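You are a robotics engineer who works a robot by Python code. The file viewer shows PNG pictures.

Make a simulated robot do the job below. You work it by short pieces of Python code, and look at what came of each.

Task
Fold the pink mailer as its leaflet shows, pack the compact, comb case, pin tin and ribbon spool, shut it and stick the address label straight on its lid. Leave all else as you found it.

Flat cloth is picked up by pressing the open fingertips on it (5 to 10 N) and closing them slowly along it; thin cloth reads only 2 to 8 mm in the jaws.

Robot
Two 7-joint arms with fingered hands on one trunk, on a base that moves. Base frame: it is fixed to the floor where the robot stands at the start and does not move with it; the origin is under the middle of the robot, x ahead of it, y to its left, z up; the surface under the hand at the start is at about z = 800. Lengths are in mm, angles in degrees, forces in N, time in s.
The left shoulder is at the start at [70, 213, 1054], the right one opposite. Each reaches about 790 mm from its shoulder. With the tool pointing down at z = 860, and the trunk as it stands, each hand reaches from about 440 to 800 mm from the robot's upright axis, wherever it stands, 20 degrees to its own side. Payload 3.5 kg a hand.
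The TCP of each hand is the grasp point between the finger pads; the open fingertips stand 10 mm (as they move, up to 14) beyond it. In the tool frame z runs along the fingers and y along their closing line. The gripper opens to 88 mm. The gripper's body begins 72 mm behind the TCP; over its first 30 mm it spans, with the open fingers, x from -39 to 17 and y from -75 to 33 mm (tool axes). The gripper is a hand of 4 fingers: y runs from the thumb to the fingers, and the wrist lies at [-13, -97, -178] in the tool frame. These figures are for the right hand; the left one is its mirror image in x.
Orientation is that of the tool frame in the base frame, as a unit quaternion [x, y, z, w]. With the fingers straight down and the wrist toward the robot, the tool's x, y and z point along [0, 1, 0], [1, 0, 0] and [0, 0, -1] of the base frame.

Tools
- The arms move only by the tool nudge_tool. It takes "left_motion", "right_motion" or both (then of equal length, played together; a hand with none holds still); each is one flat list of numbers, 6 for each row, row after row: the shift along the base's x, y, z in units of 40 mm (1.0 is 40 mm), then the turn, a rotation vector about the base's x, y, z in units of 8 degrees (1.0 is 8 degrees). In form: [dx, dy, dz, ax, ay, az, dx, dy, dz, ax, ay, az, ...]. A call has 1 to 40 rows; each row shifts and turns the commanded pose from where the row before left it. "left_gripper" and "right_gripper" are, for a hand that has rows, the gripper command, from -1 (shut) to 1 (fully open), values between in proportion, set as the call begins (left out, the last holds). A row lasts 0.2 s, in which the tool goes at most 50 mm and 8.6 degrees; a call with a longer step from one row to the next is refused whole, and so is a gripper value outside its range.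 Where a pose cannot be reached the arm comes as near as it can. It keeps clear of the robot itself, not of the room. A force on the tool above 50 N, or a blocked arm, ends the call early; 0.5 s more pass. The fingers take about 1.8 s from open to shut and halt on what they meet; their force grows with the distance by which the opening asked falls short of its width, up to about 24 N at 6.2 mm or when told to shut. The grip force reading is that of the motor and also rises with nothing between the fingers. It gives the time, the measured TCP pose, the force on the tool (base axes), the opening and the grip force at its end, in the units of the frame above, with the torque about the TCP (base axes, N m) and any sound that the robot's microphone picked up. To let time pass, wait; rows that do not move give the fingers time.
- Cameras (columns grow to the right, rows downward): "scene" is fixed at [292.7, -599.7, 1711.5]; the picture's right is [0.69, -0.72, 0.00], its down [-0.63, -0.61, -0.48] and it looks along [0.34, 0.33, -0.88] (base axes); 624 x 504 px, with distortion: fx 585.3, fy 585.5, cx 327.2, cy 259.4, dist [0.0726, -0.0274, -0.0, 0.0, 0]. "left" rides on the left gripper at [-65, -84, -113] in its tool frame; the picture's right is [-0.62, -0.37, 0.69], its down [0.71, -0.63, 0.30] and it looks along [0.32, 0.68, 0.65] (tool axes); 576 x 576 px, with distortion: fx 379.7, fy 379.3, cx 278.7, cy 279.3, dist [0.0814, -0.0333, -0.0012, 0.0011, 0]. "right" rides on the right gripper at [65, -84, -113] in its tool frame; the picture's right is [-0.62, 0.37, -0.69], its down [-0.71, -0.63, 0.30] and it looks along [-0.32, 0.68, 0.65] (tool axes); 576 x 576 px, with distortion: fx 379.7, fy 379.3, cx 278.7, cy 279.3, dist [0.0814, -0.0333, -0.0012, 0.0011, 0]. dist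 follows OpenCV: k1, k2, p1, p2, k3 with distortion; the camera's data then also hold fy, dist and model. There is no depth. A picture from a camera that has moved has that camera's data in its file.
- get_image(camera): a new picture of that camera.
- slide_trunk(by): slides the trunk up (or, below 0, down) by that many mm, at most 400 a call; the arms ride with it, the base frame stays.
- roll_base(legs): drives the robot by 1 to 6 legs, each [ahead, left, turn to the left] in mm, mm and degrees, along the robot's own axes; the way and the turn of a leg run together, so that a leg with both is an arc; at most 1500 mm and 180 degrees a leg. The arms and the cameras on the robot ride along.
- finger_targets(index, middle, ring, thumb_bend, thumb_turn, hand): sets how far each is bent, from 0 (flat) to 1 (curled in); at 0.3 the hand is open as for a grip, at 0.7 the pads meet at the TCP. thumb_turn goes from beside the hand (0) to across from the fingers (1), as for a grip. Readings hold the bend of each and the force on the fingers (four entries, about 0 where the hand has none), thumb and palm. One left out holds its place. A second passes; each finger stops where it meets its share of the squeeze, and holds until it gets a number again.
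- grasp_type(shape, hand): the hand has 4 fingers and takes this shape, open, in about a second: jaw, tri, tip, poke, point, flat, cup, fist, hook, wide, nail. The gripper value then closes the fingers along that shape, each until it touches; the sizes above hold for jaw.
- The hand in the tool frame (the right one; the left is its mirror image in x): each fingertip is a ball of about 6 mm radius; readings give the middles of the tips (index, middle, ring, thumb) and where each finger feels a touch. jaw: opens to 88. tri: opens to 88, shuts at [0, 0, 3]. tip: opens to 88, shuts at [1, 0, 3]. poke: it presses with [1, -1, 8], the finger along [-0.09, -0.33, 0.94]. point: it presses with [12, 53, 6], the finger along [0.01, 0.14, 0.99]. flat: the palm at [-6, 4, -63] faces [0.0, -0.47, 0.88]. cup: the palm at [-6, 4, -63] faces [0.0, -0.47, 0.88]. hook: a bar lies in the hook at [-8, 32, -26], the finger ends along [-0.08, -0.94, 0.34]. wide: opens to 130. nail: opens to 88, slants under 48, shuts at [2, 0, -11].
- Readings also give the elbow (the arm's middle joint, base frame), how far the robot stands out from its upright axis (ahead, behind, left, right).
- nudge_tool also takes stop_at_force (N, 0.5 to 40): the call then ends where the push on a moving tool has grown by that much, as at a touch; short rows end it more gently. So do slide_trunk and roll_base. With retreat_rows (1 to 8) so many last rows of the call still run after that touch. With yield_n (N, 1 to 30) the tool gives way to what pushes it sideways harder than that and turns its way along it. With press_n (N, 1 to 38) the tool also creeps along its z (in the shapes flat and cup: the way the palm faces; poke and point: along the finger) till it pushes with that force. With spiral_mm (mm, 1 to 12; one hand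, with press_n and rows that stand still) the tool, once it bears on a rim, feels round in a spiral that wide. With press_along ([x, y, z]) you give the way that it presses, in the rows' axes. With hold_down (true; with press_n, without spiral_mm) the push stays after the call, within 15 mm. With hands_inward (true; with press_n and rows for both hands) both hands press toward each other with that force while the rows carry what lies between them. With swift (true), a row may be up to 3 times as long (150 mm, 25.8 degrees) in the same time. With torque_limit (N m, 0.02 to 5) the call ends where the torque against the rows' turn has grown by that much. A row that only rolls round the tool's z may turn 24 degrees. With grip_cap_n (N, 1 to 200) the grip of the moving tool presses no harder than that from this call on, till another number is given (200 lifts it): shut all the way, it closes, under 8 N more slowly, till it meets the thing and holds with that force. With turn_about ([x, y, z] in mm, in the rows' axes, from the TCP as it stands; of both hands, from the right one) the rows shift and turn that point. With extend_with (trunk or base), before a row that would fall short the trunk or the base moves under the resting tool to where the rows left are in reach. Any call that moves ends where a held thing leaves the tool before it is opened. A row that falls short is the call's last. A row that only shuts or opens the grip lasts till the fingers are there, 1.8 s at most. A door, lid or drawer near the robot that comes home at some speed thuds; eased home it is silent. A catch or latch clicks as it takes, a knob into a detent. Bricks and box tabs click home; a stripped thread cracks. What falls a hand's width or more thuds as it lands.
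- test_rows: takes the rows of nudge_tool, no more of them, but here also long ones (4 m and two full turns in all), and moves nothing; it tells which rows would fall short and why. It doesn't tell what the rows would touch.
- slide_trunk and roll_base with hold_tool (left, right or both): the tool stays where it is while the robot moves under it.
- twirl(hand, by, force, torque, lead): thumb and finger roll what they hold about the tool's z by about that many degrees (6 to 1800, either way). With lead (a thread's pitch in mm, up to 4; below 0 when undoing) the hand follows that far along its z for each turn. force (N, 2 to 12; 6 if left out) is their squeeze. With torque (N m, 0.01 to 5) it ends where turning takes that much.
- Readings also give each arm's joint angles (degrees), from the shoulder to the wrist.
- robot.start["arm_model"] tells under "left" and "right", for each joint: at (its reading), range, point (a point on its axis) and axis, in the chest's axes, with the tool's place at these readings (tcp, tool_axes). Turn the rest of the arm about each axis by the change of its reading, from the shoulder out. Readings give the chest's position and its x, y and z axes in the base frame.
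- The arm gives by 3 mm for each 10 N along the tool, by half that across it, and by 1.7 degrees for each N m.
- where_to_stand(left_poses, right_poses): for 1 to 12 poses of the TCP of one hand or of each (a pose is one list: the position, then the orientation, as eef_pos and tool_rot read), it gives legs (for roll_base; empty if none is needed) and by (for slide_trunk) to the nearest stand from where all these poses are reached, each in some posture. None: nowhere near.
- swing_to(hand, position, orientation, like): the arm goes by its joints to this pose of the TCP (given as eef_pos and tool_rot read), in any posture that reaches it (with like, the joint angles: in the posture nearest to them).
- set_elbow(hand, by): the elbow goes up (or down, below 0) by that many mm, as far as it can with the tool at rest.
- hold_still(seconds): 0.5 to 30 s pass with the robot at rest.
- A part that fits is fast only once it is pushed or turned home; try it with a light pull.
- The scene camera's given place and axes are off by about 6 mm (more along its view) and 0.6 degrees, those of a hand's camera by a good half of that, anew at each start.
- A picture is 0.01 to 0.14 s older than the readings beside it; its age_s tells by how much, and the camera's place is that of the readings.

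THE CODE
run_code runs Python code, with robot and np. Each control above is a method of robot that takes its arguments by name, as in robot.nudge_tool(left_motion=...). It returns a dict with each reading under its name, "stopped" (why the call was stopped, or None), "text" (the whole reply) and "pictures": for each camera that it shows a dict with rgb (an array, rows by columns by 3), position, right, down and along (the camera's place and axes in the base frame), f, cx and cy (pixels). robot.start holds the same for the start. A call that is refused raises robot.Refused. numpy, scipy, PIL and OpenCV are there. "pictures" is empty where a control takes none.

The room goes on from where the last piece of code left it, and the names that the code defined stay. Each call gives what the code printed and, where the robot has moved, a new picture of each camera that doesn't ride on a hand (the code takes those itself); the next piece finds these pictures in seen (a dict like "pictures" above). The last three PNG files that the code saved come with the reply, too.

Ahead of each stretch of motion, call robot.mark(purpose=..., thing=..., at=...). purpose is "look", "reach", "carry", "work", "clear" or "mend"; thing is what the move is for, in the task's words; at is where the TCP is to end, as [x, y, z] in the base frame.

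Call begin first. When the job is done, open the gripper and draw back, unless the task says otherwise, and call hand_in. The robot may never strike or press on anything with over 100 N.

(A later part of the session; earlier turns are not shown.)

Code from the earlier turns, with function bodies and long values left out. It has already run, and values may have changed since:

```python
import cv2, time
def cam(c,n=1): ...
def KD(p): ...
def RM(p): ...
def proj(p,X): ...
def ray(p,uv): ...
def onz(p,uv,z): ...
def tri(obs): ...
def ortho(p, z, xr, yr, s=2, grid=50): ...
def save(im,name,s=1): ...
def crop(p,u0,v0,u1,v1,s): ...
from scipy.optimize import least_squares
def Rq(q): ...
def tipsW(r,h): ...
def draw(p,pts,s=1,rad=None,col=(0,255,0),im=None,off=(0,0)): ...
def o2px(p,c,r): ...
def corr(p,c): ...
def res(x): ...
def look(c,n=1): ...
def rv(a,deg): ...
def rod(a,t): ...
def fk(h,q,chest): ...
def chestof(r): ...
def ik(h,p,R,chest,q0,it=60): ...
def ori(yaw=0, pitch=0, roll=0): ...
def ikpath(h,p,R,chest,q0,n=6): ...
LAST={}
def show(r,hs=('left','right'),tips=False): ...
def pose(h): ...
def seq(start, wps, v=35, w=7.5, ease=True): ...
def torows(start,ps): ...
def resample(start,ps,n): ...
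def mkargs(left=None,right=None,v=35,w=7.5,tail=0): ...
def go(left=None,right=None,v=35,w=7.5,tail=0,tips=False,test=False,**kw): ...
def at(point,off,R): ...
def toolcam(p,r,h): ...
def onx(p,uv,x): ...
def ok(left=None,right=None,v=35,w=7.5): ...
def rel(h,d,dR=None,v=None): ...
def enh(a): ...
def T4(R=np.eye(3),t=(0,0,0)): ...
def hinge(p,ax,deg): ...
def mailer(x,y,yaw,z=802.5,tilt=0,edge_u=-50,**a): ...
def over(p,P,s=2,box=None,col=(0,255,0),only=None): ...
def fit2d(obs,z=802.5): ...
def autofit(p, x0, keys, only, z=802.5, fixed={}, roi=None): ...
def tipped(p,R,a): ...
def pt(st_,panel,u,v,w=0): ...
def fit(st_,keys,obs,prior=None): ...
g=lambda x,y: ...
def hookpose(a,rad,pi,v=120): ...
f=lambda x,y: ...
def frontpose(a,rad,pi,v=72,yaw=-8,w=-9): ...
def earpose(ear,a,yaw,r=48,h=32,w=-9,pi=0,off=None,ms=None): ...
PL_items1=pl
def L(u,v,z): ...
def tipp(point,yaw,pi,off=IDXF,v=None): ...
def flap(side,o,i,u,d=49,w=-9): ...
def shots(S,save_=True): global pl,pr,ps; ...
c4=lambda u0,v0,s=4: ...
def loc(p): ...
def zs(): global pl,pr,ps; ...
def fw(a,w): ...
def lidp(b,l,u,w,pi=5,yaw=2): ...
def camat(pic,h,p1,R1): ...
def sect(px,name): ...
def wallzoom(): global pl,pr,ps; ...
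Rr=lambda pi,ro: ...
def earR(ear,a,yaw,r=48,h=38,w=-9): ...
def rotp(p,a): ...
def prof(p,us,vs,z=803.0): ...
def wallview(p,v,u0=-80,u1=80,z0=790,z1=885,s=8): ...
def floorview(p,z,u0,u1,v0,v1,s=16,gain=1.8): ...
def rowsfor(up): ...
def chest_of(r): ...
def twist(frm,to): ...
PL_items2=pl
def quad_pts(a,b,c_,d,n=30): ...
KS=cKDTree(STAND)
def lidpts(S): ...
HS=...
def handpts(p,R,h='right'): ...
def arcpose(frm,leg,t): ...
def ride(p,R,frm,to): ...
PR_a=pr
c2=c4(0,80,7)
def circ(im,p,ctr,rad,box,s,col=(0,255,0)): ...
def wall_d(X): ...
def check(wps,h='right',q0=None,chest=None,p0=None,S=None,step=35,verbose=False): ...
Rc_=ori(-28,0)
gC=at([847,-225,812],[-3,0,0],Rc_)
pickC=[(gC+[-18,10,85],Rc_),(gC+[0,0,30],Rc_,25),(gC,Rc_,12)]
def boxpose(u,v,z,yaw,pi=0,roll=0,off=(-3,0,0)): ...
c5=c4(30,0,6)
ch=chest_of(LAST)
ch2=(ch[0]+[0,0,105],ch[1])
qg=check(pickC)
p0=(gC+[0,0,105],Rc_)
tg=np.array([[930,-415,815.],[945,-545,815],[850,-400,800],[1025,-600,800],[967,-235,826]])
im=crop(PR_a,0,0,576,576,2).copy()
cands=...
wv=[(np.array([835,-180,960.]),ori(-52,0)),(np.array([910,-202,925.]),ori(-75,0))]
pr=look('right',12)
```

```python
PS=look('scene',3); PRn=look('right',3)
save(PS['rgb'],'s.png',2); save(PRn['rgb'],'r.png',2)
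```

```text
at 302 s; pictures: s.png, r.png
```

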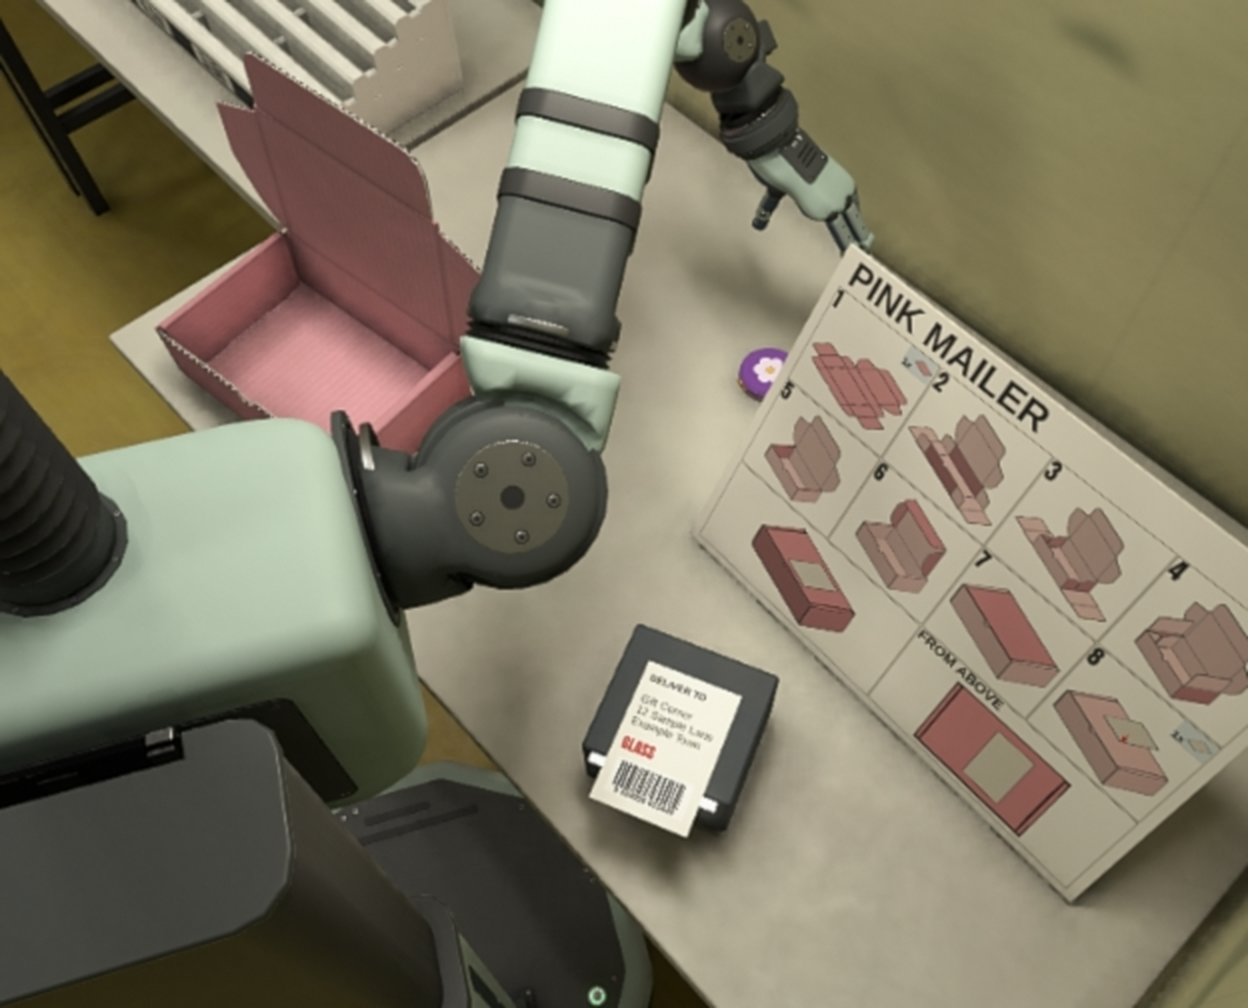

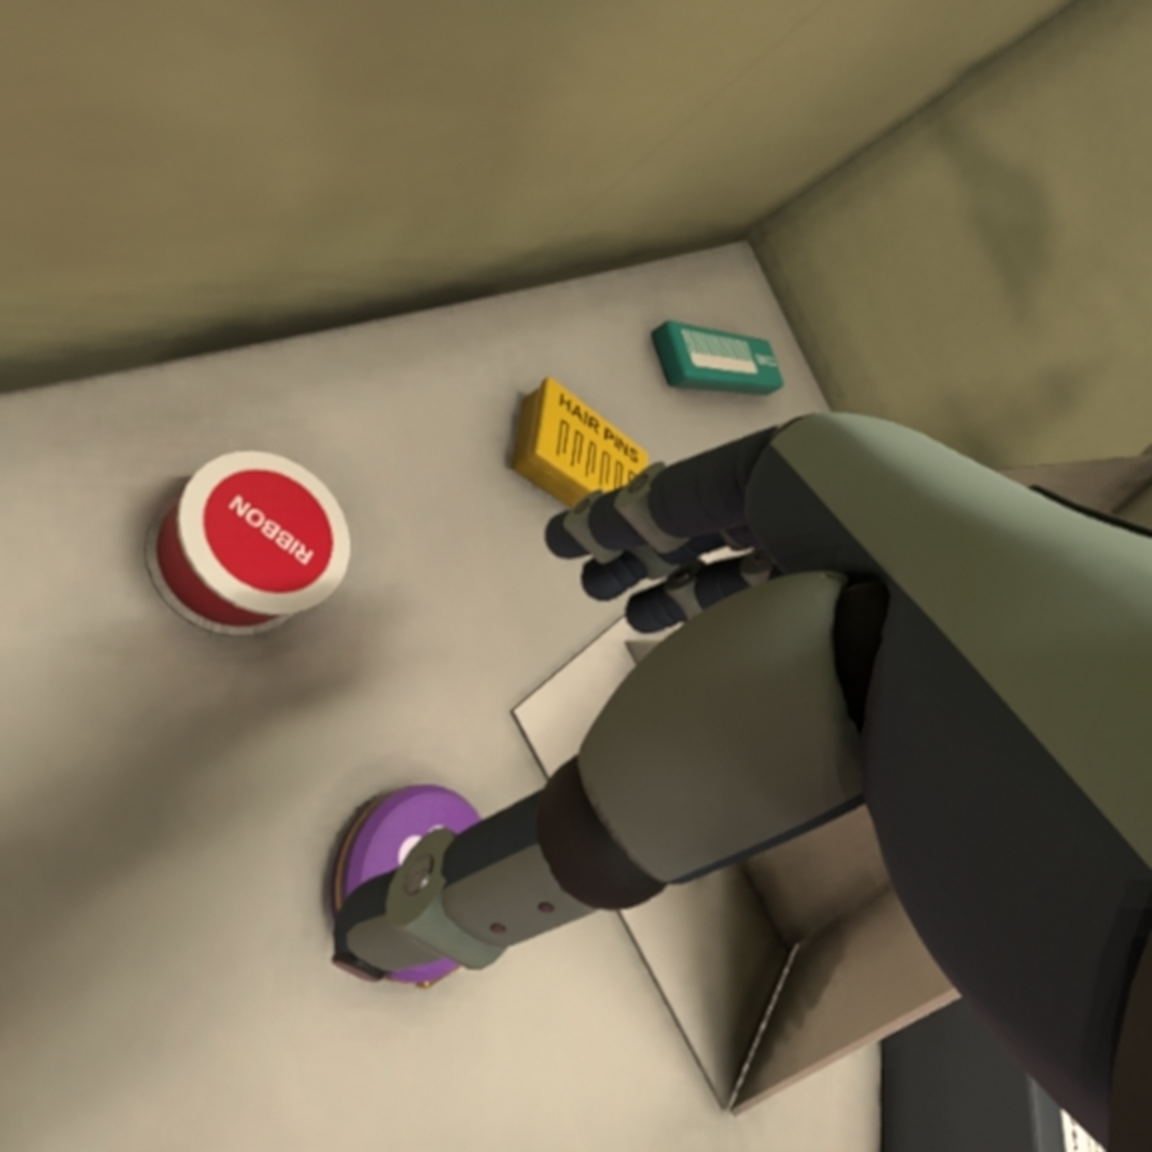

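```python
p=PRn
# spool: top rim points and bottom rim points in x2 px
top=[(250,451),(178,520),(349,545),(285,613),(205,465),(320,480),(215,585),(330,595)]
bot=[(147,555),(165,600),(235,633),(195,623),(275,627)]
def fitc(pts,z):
    X=onz(p,[f(*q) for q in pts],z)[:,:2]
    so=least_squares(lambda a:np.linalg.norm(X-a[:2],axis=1)-a[2],[X[:,0].mean(),X[:,1].mean(),25]); return so.x.round(1),so.fun.round(1)
for z in (824,827,830): print('top',z,fitc(top,z))
for z in (800,801.5,803): print('bot',z,fitc(bot,z))
cc=c4(240,100,8)
for z in (814,818,822):
    print('comb top',z,onz(p,[cc(*q) for q in [(760,482),(1150,562),(1215,742),(825,708)]],z).round(1).tolist())
print('comb bot',onz(p,[cc(*q) for q in [(688,535),(760,742),(1140,780)]],800).round(1).tolist())
for z in (814,818,822):
    print('tin top',z,onz(p,[cc(*q) for q in [(275,705),(672,1015),(228,1008)]],z).round(1).tolist())
print('tin bot',onz(p,[cc(130,1072)],800).round(1).tolist(), 'corner',onz(p,[cc(1070,162)],800).round(1))
print(p['position'])
save(crop(p,240,100,420,280,8),'a.png')
save(crop(p,50,200,200,350,7),'b.png')
```

```text
top 824 (array([1028.1, -250.3,   13. ]), array([ 0.3, -0.4, -0.8,  0.5, -1.1,  1.4,  1. , -1. ]))
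top 827 (array([1026.9, -248.2,   12.8]), array([ 0.3, -0.4, -0.8,  0.5, -1.1,  1.4,  0.9, -1. ]))
top 830 (array([1025.8, -246.2,   12.6]), array([ 0.3, -0.4, -0.8,  0.5, -1.1,  1.4,  0.9, -0.9]))
bot 800 (array([1032. , -254.6,   10.8]), array([-0.1,  0.2, -0.4,  0.1,  0.2]))
bot 801.5 (array([1031.5, -253.6,   10.8]), array([-0.1,  0.2, -0.4,  0.1,  0.2]))
bot 803 (array([1031. , -252.7,   10.7]), array([-0.1,  0.2, -0.4,  0.1,  0.2]))
comb top 814 [[976.0, -562.0, 814.0], [931.4, -687.9, 814.0], [896.6, -676.1, 814.0], [940.9, -545.8, 814.0]]
comb top 818 [[975.5, -553.8, 818.0], [931.7, -677.4, 818.0], [897.6, -665.8, 818.0], [941.0, -537.8, 818.0]]
comb top 822 [[975.0, -545.6, 822.0], [932.1, -667.0, 822.0], [898.5, -655.6, 822.0], [941.1, -529.9, 822.0]]
comb bot [[975.1, -560.0, 800.0], [941.3, -548.8, 800.0], [897.1, -671.6, 800.0]]
tin top 814 [[976.9, -419.0, 814.0], [916.6, -464.3, 814.0], [948.1, -381.4, 814.0]]
tin top 818 [[976.4, -413.4, 818.0], [917.2, -457.9, 818.0], [948.2, -376.4, 818.0]]
tin top 822 [[975.8, -407.7, 822.0], [917.8, -451.4, 822.0], [948.2, -371.5, 822.0]]
tin bot [[947.5, -377.0, 800.0]] corner [[1009.3 -784.1  800. ]]
[ 948.76 -105.03 1036.42]
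at 302 s; pictures: a.png, b.png
```

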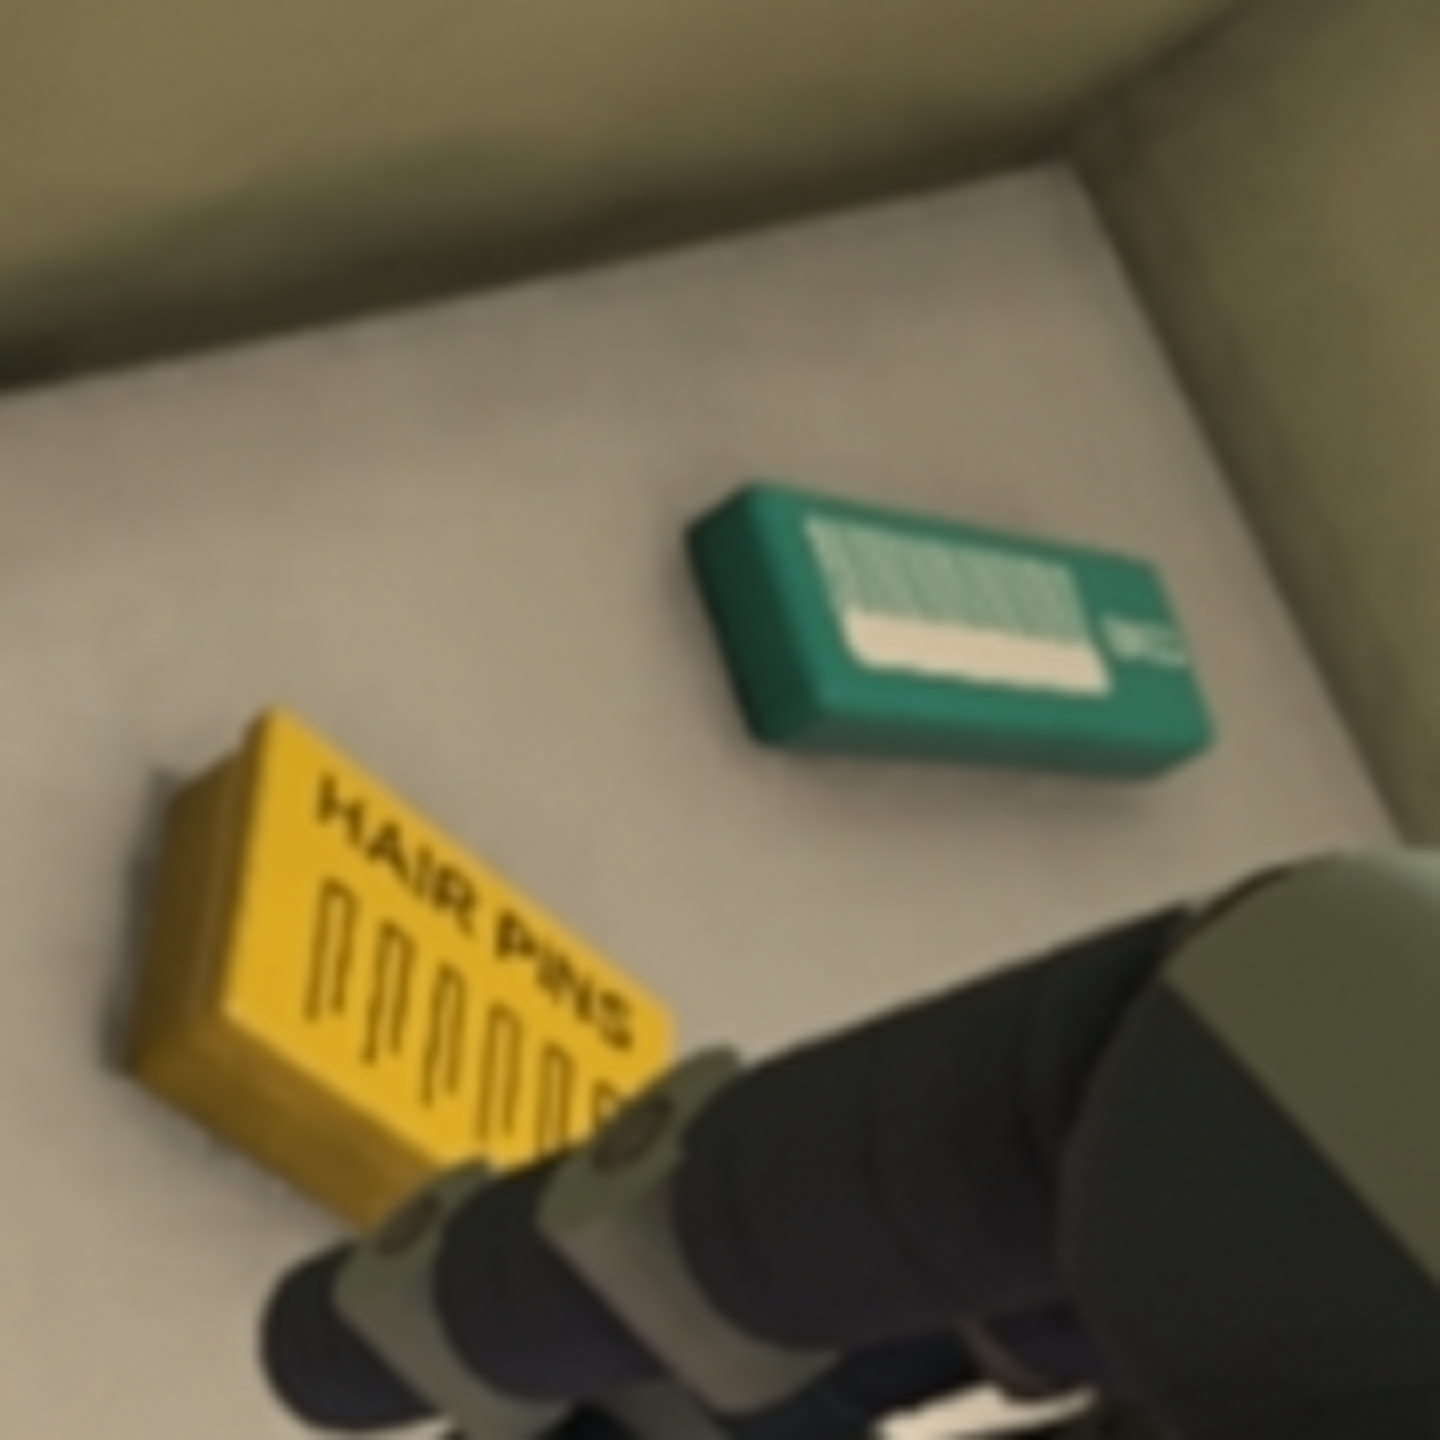

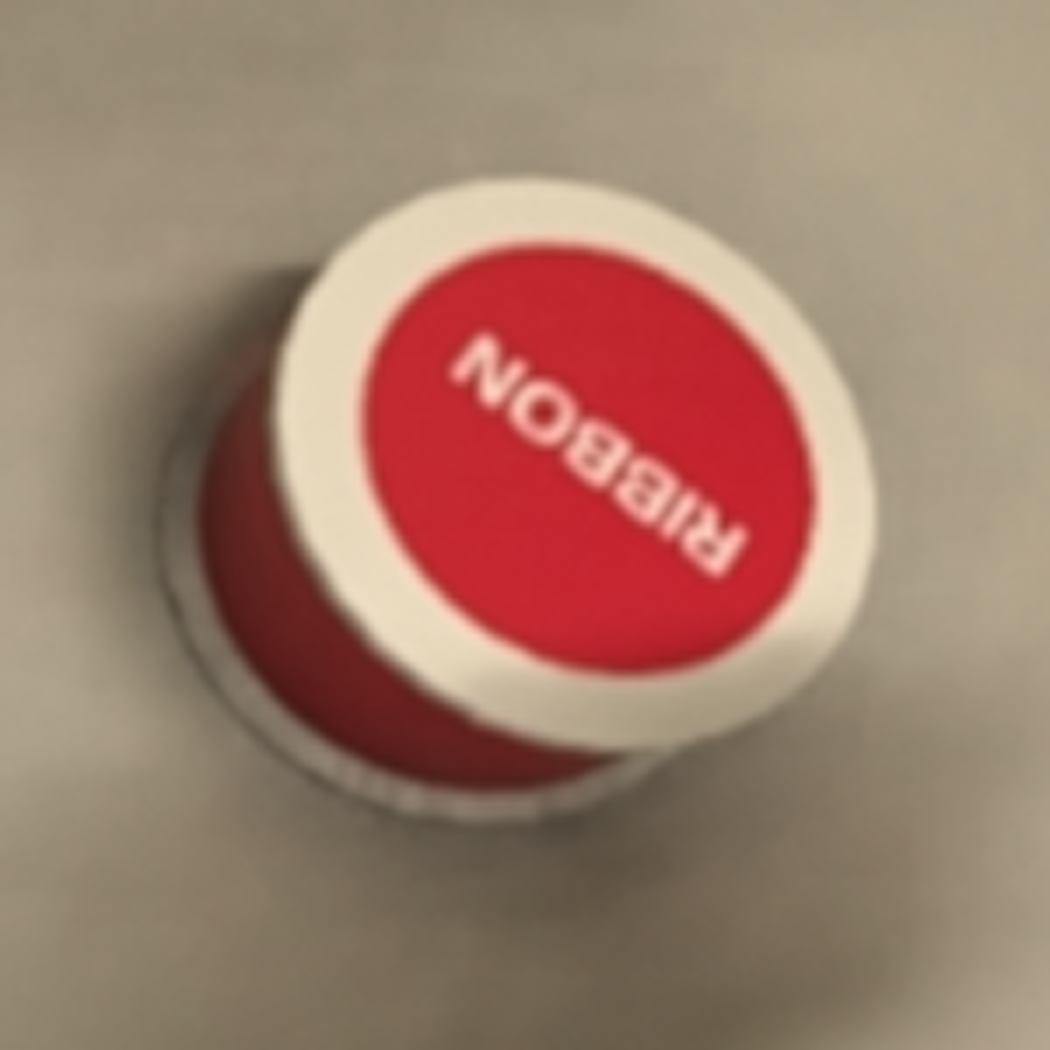

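```python
print(f(100,100),g(100,100))
cs=c4(50,200,7)
top=[(530,176),(275,420),(877,520),(620,750),(330,265),(760,290),(360,630),(800,690),(480,720)]
bot=[(160,530),(210,670),(480,822),(330,780),(600,790)]
def fitc(pts,z,conv=cs,p=PRn):
    X=onz(p,[conv(*q) for q in pts],z)[:,:2]
    so=least_squares(lambda a:np.linalg.norm(X-a[:2],axis=1)-a[2],[X[:,0].mean(),X[:,1].mean(),25]); return so.x.round(1),so.fun.round(1)
for z in (824,827,830,833): print('top',z,fitc(top,z))
for z in (800,801.5,803): print('bot',z,fitc(bot,z))
```

```text
(54.5, 64.5) (49.5, 49.5)
top 824 (array([ 968. , -236.9,   26.2]), array([ 0.6, -0.1,  0.5, -0.3, -0.1, -0.9,  0. ,  0.1,  0.1]))
top 827 (array([ 967.7, -235.1,   25.9]), array([ 0.6, -0.1,  0.5, -0.3, -0.1, -0.9,  0. ,  0.1,  0. ]))
top 830 (array([ 967.4, -233.2,   25.5]), array([ 0.6, -0.1,  0.5, -0.3, -0.1, -0.8,  0. ,  0.1,  0. ]))
top 833 (array([ 967.2, -231.4,   25.1]), array([ 0.6, -0.1,  0.5, -0.3, -0.1, -0.8,  0. ,  0.1,  0. ]))
bot 800 (array([ 968.1, -235.3,   25.3]), array([ 0.1, -0.2,  0.3, -0.1, -0.2]))
bot 801.5 (array([ 967.9, -234.4,   25.1]), array([ 0.1, -0.2,  0.3, -0.1, -0.2]))
bot 803 (array([ 967.8, -233.6,   24.9]), array([ 0.1, -0.2,  0.3, -0.1, -0.2]))
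at 302 s; pictures: none, as the robot has not moved
```

```python
def chestat(x,y,hd,z):
    Rz=rv([0,0,1],hd); return (np.array([x,y,z])+Rz@np.array([5.2,0,0]),Rz)
print(HS.round().tolist())
print(KS.data.min(0),KS.data.max(0),len(KS.data))
print('gC',gC[0].round(1)); 
COMB=np.array([936,-606.]); cax=np.array([np.cos(np.radians(70.5)),np.sin(np.radians(70.5))])
TIN=np.array([932.7,-417.]); SPOOL=np.array([967.8,-235.]); COMP=np.array([847,-225.])
def gp(xy,z,yaw,pi=0,roll=0,off=(-3,0,0)):
    R=ori(yaw,pi,roll); return (at(np.r_[xy,z],off,R),R)
def up(w,dz,dx=0,dy=0): return (w[0]+np.array([dx,dy,dz]),w[1])
for B in [(300,-430,60,1270),(320,-440,60,1270),(320,-440,50,1270),(320,-440,60,1230)]:
    ch=chestat(*B); print('==',B)
    q,ep,er,pts=ikpath('right',*pose('right'),ch,np.array(LAST['right_joint angles']))
    gK=gp(COMB+25*cax,812,-35,-5,-12)
    wps=[((np.array([920,-230,980.])),ori(-40)),(np.array([945,-400,980.]),gK[1]),up(gK,165),up(gK,60),gK]
    check(wps,q0=q,chest=ch)
```

```text
[[5.0, 46.0, 2.0, 8.0], [-9.0, 47.0, 3.0, 8.0], [-23.0, 47.0, 0.0, 8.0], [0.0, -47.0, 1.0, 8.0], [5.0, 42.0, -25.0, 10.0], [-23.0, 42.0, -25.0, 10.0], [-25.0, 15.0, -58.0, 14.0], [5.0, 15.0, -58.0, 14.0], [0.0, -40.0, -35.0, 16.0], [-10.0, -20.0, -80.0, 30.0], [-10.0, -50.0, -100.0, 32.0], [-13.0, -64.0, -134.0, 40.0], [-13.0, -97.0, -178.0, 46.0], [65.0, -84.0, -113.0, 22.0], [72.0, -100.0, -128.0, 22.0], [30.0, -75.0, -125.0, 16.0]]
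[ 642. -718.  800.] [ 857. -289. 1064.] 7400
gC 848.4
== (300, -430, 60, 1270)
0 [ 920. -230.  980.] stand hand/arm [ 77. 110.] lid hand/arm [201. 198.] wall 69.0 ikerr 0 q [119.  15.   2.  88.  49. -19.  66.] elbow [ 716. -281. 1383.]
1 [ 945. -400.  980.] stand hand/arm [48. 71.] lid hand/arm [247. 249.] wall 33.0 ikerr 0 q [130.  31. -16. 100.  41. -12.  44.] elbow [ 763. -374. 1410.]
2 [ 946. -580.  976.] stand hand/arm [72. 83.] lid hand/arm [348. 366.] wall 26.0 ikerr 0 q [148.  46. -47. 107.  28.   3.  26.] elbow [ 775. -484. 1422.]
3 [ 946. -580.  871.] stand hand/arm [44. 38.] lid hand/arm [438. 439.] wall 26.0 ikerr 0 q [126.  60. -27.  96.  31.  11.  27.] elbow [ 810. -497. 1330.]
4 [ 946. -580.  811.] stand hand/arm [42. 20.] lid hand/arm [438. 431.] wall 26.0 ikerr 0 q [103.  65.  -6.  86.  31.  13.  26.] elbow [ 816. -497. 1272.]
== (320, -440, 60, 1270)
0 [ 920. -230.  980.] stand hand/arm [ 77. 110.] lid hand/arm [201. 200.] wall 69.0 ikerr 0 q [119.  13.   4.  91.  50. -20.  69.] elbow [ 728. -285. 1386.]
1 [ 945. -400.  980.] stand hand/arm [48. 71.] lid hand/arm [247. 249.] wall 33.0 ikerr 0 q [131.  30. -14. 104.  42. -11.  47.] elbow [ 777. -379. 1415.]
2 [ 946. -580.  976.] stand hand/arm [72. 83.] lid hand/arm [348. 366.] wall 26.0 ikerr 0 q [149.  44. -45. 113.  30.   6.  29.] elbow [ 791. -491. 1429.]
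3 [ 946. -580.  871.] stand hand/arm [44. 40.] lid hand/arm [438. 443.] wall 26.0 ikerr 0 q [127.  59. -26. 101.  33.  14.  30.] elbow [ 830. -502. 1334.]
4 [ 946. -580.  811.] stand hand/arm [42. 26.] lid hand/arm [438. 438.] wall 26.0 ikerr 0 q [105.  64.  -6.  91.  33.  16.  29.] elbow [ 836. -503. 1276.]
== (320, -440, 50, 1270)
0 [ 920. -230.  980.] stand hand/arm [ 77. 110.] lid hand/arm [201. 194.] wall 69.0 ikerr 0 q [113.   3.  13.  77.  57. -24.  62.] elbow [ 717. -310. 1360.]
1 [ 945. -400.  980.] stand hand/arm [48. 71.] lid hand/arm [247. 249.] wall 33.0 ikerr 0 q [124.  22.   1.  96.  49. -15.  45.] elbow [ 770. -406. 1400.]
2 [ 946. -580.  976.] stand hand/arm [72. 83.] lid hand/arm [348. 366.] wall 26.0 ikerr 0 q [140.  41. -24. 109.  40.   4.  30.] elbow [ 785. -530. 1420.]
3 [ 946. -580.  871.] stand hand/arm [44. 40.] lid hand/arm [438. 453.] wall 26.0 ikerr 0 q [115.  46. -10.  98.  36.  10.  34.] elbow [ 820. -513. 1330.]
4 [ 946. -580.  811.] stand hand/arm [42. 23.] lid hand/arm [438. 440.] wall 26.0 ikerr 0 q [99. 46. -2. 88. 33. 11. 36.] elbow [ 825. -499. 1273.]
== (320, -440, 60, 1230)
0 [ 920. -230.  980.] stand hand/arm [ 77. 110.] lid hand/arm [201. 200.] wall 69.0 ikerr 0 q [125.  12.   3.  93.  52. -23.  67.] elbow [ 719. -295. 1374.]
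1 [ 945. -400.  980.] stand hand/arm [48. 71.] lid hand/arm [247. 249.] wall 33.0 ikerr 0 q [138.  28. -15. 107.  45. -14.  44.] elbow [ 763. -392. 1403.]
2 [ 946. -580.  976.] stand hand/arm [72. 83.] lid hand/arm [348. 366.] wall 26.0 ikerr 0 q [158.  41. -48. 115.  34.   2.  25.] elbow [ 769. -507. 1418.]
3 [ 946. -580.  871.] stand hand/arm [44. 39.] lid hand/arm [438. 422.] wall 26.0 ikerr 0 q [141.  57. -35. 106.  36.  13.  28.] elbow [ 818. -514. 1330.]
4 [ 946. -580.  811.] stand hand/arm [42. 25.] lid hand/arm [438. 422.] wall 26.0 ikerr 0 q [124.  66. -18.  97.  38.  17.  26.] elbow [ 831. -525. 1272.]
at 302 s; pictures: none, as the robot has not moved
```

```python
ims=[]
for p_,s in ((PRn,5),(PR_a,5),(PS,10)):
    c=proj(p_,np.array([[*COMP,808]]))[0]; h=int(300/s)
    box=np.array([int(c[0])-h,int(c[1])-h,int(c[0])+h,int(c[1])+h]); box=np.clip(box,0,[9999,9999,p_['rgb'].shape[1],p_['rgb'].shape[0]])
    im=crop(p_,*box,s).copy()
    for z in (802,815): circ(im,p_,[*COMP,z],29.5,box,s)
    ims.append(cv2.resize(im,(600,600)))
save(np.hstack(ims),'a.png')
gC=gp(COMP,813,-28,0,-10,off=(-2,0,0))
q=check([up(gC,70),gC])
B=(315,-440,60,1265); ch=chestat(*B)
p1=up(gC,110)
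q1,ep,er,pts=ikpath('right',*p1,ch,q); print(q1.round(),ep,pts.round())
dC=boxpose(36,-44,817,90,0,-10,off=(-2,0,0))
carry=[(np.array([690,-200,925.]),ori(15,0,-10)),(np.array([575,-150,915.]),ori(60,0,-10)),(np.array([560,-40,910.]),ori(90,0,-10)),up(dC,75),dC]
check(carry,q0=q1,chest=ch,p0=p1)
```

```text
0 [ 848. -223.  883.] stand hand/arm [72. 98.] lid hand/arm [116. 118.] wall 93.0 ikerr 0 q [136.  25. -11. 118.  46.   0.  53.] elbow [ 693. -204. 1324.]
1 [ 848. -223.  813.] stand hand/arm [37. 90.] lid hand/arm [98. 99.] wall 137.0 ikerr 0 q [121.  27.  -7. 112.  44.   6.  57.] elbow [ 715. -178. 1264.]
[112.   7.  10.  93.  53. -17.  65.] 0.011803900703147166 [[ 477. -450. 1265.]
 [ 536. -484. 1265.]
 [ 586. -418. 1298.]
 [ 704. -254. 1348.]
 [ 723. -148. 1152.]
 [ 771. -161. 1100.]
 [ 797. -184. 1057.]]
0 [ 690. -200.  925.] stand hand/arm [ 53. 116.] lid hand/arm [ 37. 110.] wall 167.0 ikerr 0 q [117. -12.  24. 123.  54.   9.  69.] elbow [ 606. -217. 1374.]
1 [ 575. -150.  915.] stand hand/arm [ 96. 205.] lid hand/arm [ 36. 144.] wall 243.0 ikerr 0 q [115. -22.  35. 126.  57.  31.  47.] elbow [ 554. -202. 1357.]
2 [560. -40. 910.] stand hand/arm [193. 248.] lid hand/arm [ 27. 112.] wall 243.0 ikerr 0 q [115. -13.  28. 108.  23.  31. -12.] elbow [ 602. -211. 1362.]
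3 [587.  29. 892.] stand hand/arm [255. 257.] lid hand/arm [16. 43.] wall 243.0 ikerr 0 q [108. -12.  22.  89.  12.  19. -26.] elbow [ 614. -204. 1328.]
4 [587.  29. 817.] stand hand/arm [240. 229.] lid hand/arm [11. 27.] wall 243.0 ikerr 0 q [ 94. -14.  18.  77.   9.  21. -29.] elbow [ 611. -197. 1257.]
at 302 s; pictures: a.png
```

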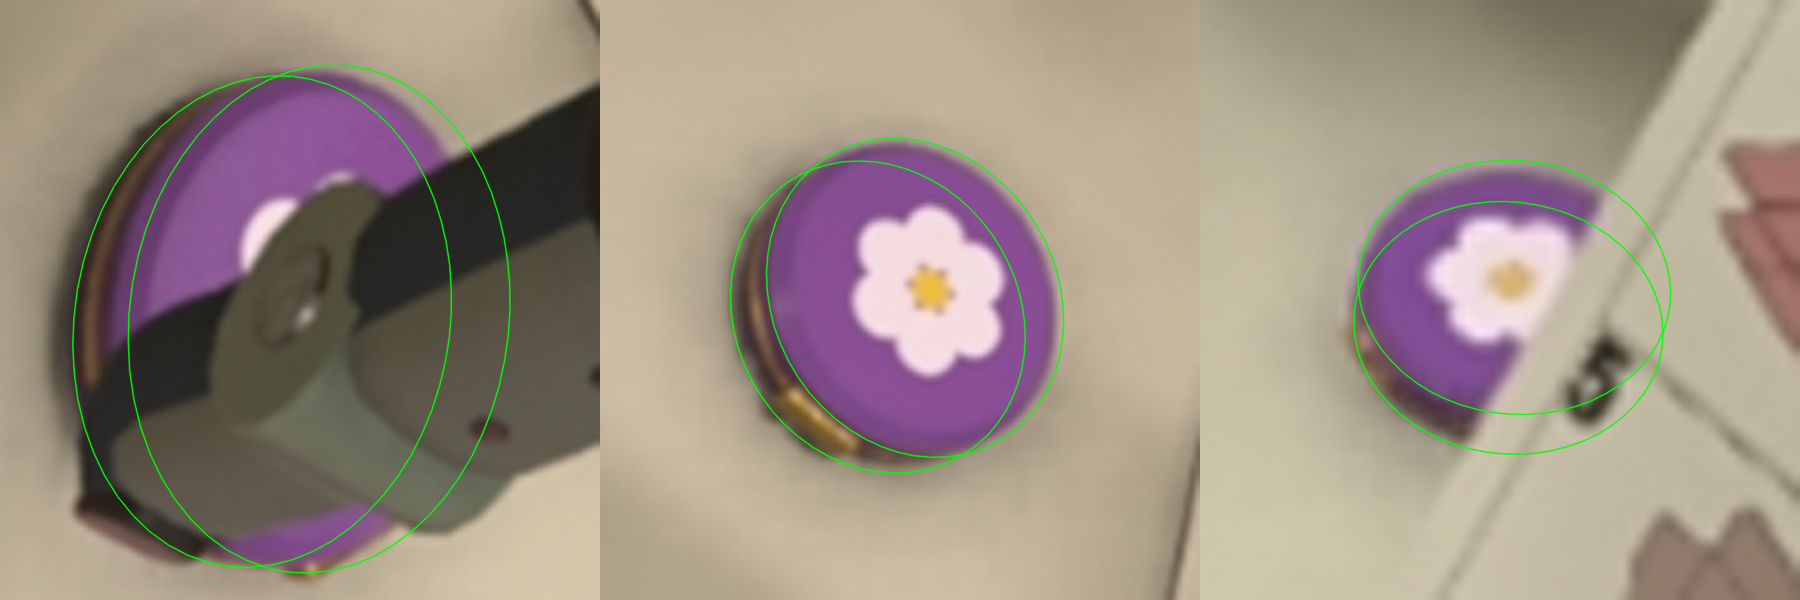

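```python
COMP=np.array([847.5,-224.])
gC=gp(COMP,813,-48,0,-10,off=(-2,0,0))
wps=[up(gC,55),up(gC,0)+(22,)]
check(wps)
if ok(right=wps):
    robot.mark(purpose='reach',thing='compact',at=gC[0].round().tolist())
    r=go(right=wps,tail=1,tips=True)
    PRc=look('right',2); save(PRc['rgb'],'r.png',2)
```

```text
0 [ 849. -223.  868.] stand hand/arm [ 68. 111.] lid hand/arm [123. 125.] wall 98.0 ikerr 0 q [129.  27.  -7. 108.  51. -15.  65.] elbow [ 704. -191. 1298.]
1 [ 849. -223.  813.] stand hand/arm [ 25. 106.] lid hand/arm [112. 110.] wall 142.0 ikerr 0 q [118.  28.  -4. 103.  48. -11.  68.] elbow [ 718. -174. 1253.]
t 303.8 stopped: None
left [214.7 186.1 972.6] yaw/pitch/roll [ 5.4 -0.2 -0.2] F [0.1, -0.5, 0.2] M [0.0, 0.0, 0.02] w 35.6 ff [0.0, 0.0, 0.1, 0.1, 0.1, 0.0] q [168.  81.  19. 131.  52. -16. -92.]
   bend [0.54, 0.54, 0.54, 0.53, 1.0] tips [[-5.1, 24.0, 4.8], [8.4, 22.9, 3.4], [22.8, 24.5, 0.2], [0.5, -24.8, 1.9]] 
   W [[239.1, 183.3, 967.7], [236.7, 196.6, 969.1], [236.9, 211.1, 972.3], [190.0, 184.2, 970.8]]
right [ 848.  -225.1  812.7] yaw/pitch/roll [-48.2  -0.1 -10. ] F [-0.6, 1.0, -0.8] M [-0.01, 0.0, -0.04] w 79.7 ff [0.0, 0.0, 0.0, 0.0, 0.1, 0.0] q [119.  28.  -5. 103.  48. -11.  68.]
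   bend [0.33, 0.33, 0.33, 0.35, 0.98] tips [[4.8, 46.4, 3.3], [-9.1, 45.8, 3.2], [-23.1, 46.4, 0.7], [0.0, -46.4, 2.4]] 
   W [[882.0, -257.0, 808.5], [871.4, -265.6, 811.0], [861.8, -275.0, 815.9], [816.8, -190.7, 810.4]]
   right joints allow a turn about the tool's z of : [150.0, -280.0]
   stops so far : 1, the hardest at 51 N
at 304 s; pictures: scene, r.png
```

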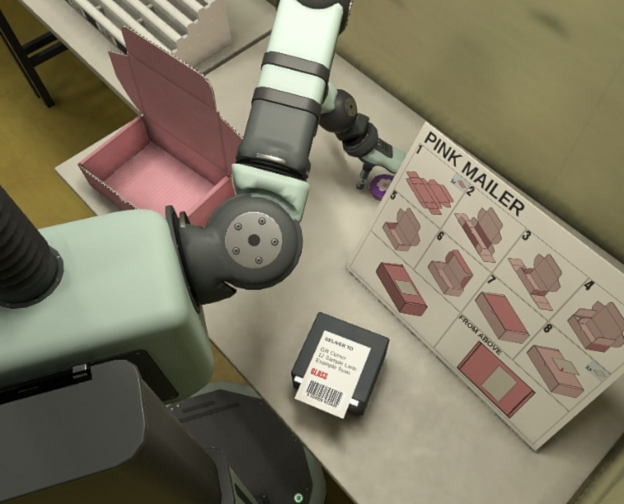

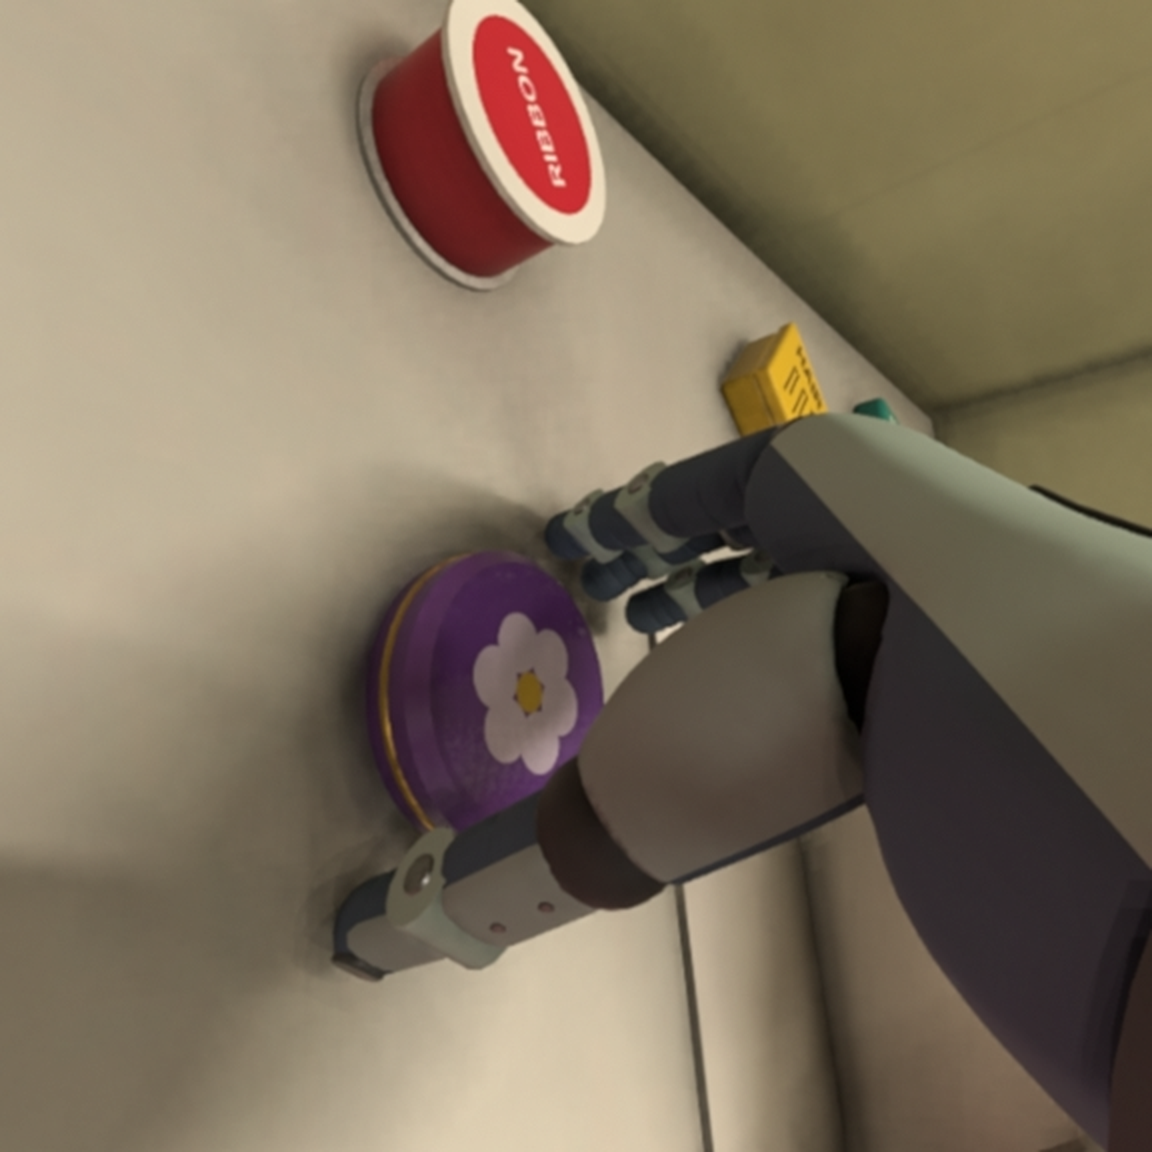

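```python
box=np.array([160,250,330,430]); s=6
im=crop(PRc,*box,s).copy()
for z,rad,col in ((800,27,(255,0,0)),(807,28.5,(0,255,0)),(812,28.5,(0,255,255)),(817,24,(255,255,0))): circ(im,PRc,[*COMP,z],rad,box,s,col)
save(im,'a.png'); save(crop(PRc,*box,s),'b.png')
```

```text
at 304 s; pictures: a.png, b.png
```

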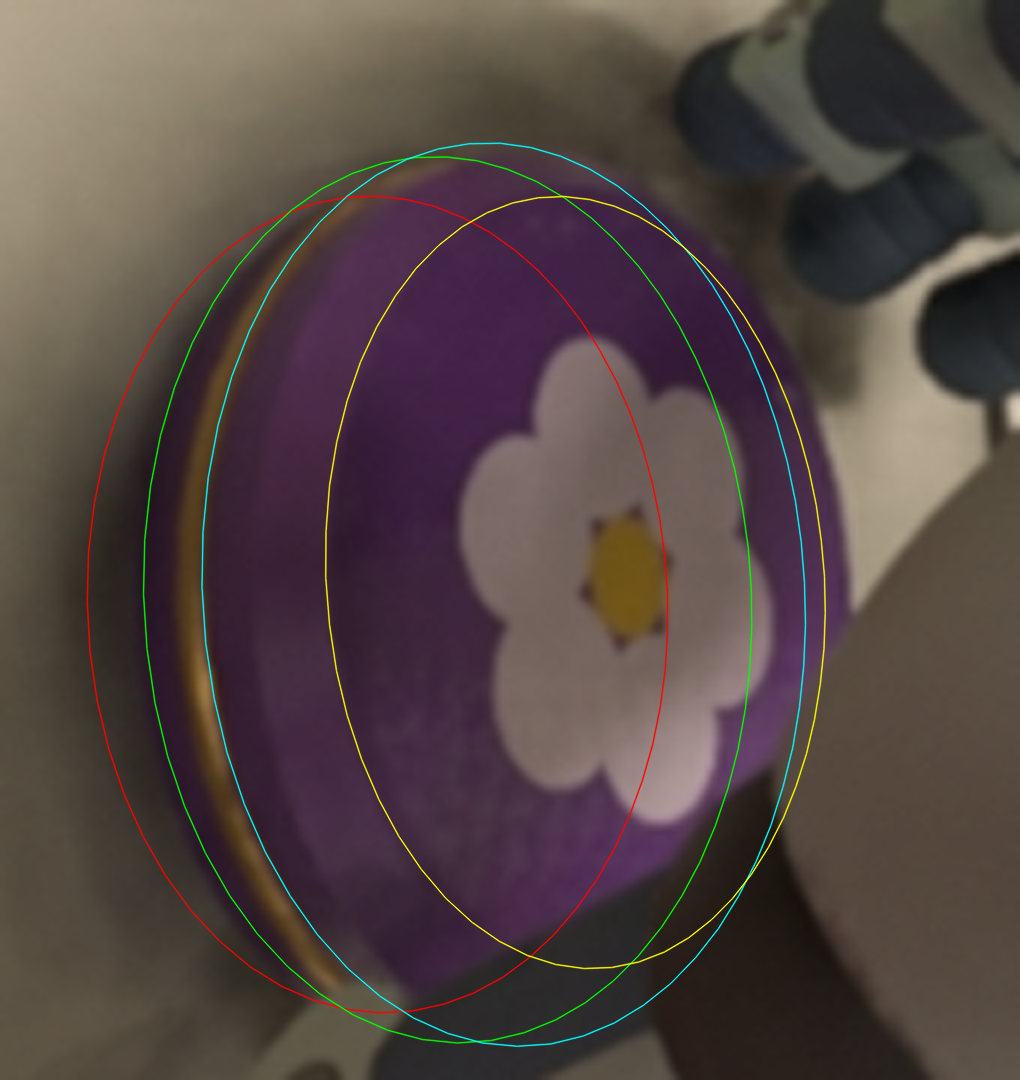

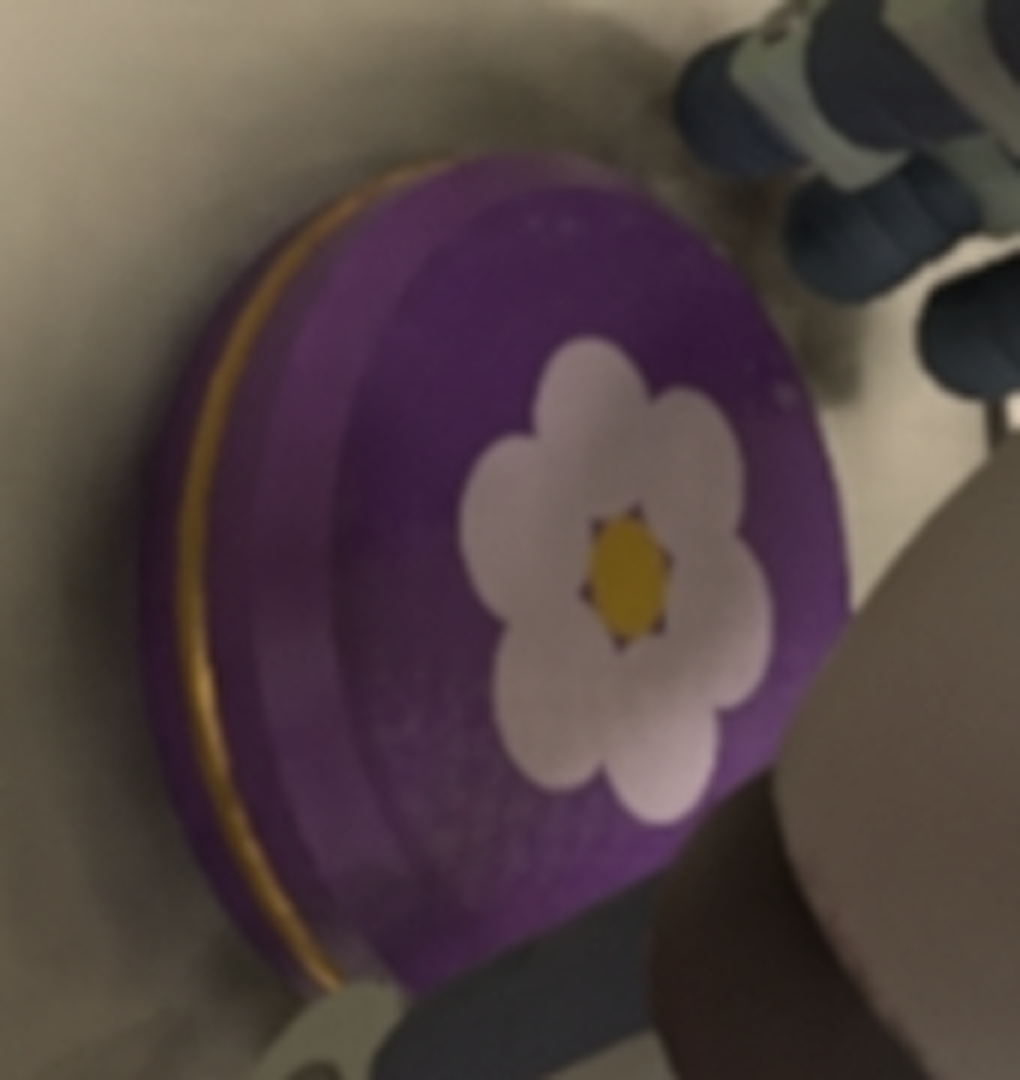

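```python
r=robot.nudge_tool(right_motion=[0,0,0,0,0,0],right_gripper=-1,grip_cap_n=10); show(r,('right',),tips=True)
print(r['right_grip_force'])
PRc=look('right',1); save(PRc['rgb'],'r.png',1.5)
```

```text
t 305.5 stopped: None
right [ 848.  -225.   812.8] yaw/pitch/roll [-48.2  -0.1 -10. ] F [0.1, 0.7, -0.7] M [0.0, 0.02, 0.01] w 54.6 ff [1.1, 0.8, 0.0, 0.0, 2.0, 0.0] q [119.  28.  -5. 103.  48. -11.  68.]
   bend [0.44, 0.45, 0.5, 0.46, 0.99] tips [[5.2, 34.7, 4.2], [-8.5, 32.5, 3.1], [-22.9, 29.1, 0.7], [0.0, -33.0, 1.8]] 
   W [[874.4, -248.0, 807.7], [863.0, -255.2, 811.1], [850.5, -261.8, 816.0], [825.8, -200.6, 811.1]]
   left_mean force : [-0.05, -0.2, -0.02]
   right_mean force : [0.05, 0.04, 0.1]
   right_touch : [[4.5, 28.9, 4.0], [-7.9, 28.3, 2.8], None, [0.3, -27.2, 1.1]]
   right joints allow a turn about the tool's z of : [150.0, -280.0]
   stops so far : 1, the hardest at 51 N
10.1
at 305 s; pictures: scene, r.png
```

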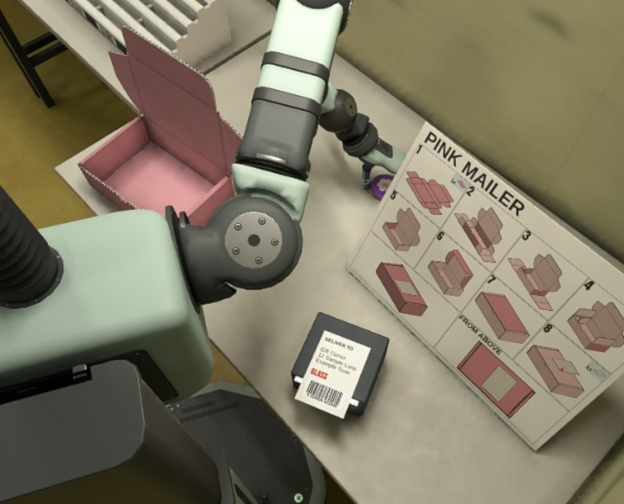

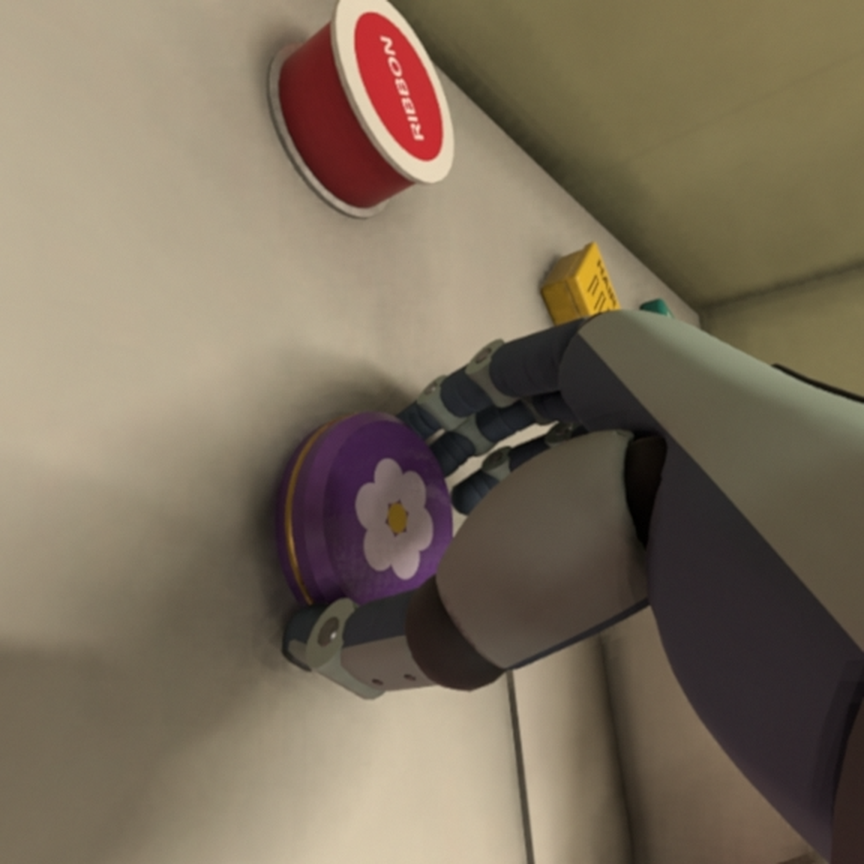

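```python
robot.mark(purpose='carry',thing='compact',at=dC[0].round().tolist())
r=go(right=[rel('right',[0,0,24],v=12)],grip_cap_n=18)
print(r.get('right_touch'),r['right_grip_force'])
if r['stopped'] is None and r['right_gripper_width']>50:
    r=robot.slide_trunk(by=95); show(r,('right',)); print(r['chest position'],r['robot x, y, heading'])
PRc=look('right',1); save(PRc['rgb'],'r.png',1.5)
```

```text
t 306.4 stopped: None
left [214.6 186.2 972.7] yaw/pitch/roll [ 5.4 -0.2 -0.2] F [0.3, -0.8, 0.9] M [0.05, -0.01, 0.03] w 35.6 ff [0.0, 0.0, 0.0, 0.0, 0.1, 0.2] q [168.  81.  19. 131.  52. -16. -92.]
right [ 850.5 -224.   836. ] yaw/pitch/roll [-48.2  -0.1 -10. ] F [0.0, 0.6, 0.4] M [0.03, -0.01, -0.05] w 48.3 ff [10.6, 6.5, 0.2, 0.0, 17.2, 0.1] q [123.  28.  -6. 106.  49. -12.  67.]
   right_touch : [[4.4, 29.6, 3.2], [-8.0, 29.7, 3.3], None, [-0.8, -28.1, 2.4]]
   right joints allow a turn about the tool's z of : [150.0, -300.0]
   stops so far : 1, the hardest at 51 N
[[4.4, 29.6, 3.2], [-8.0, 29.7, 3.3], None, [-0.8, -28.1, 2.4]] 17.7
at 306 s; pictures: scene, r.png
```

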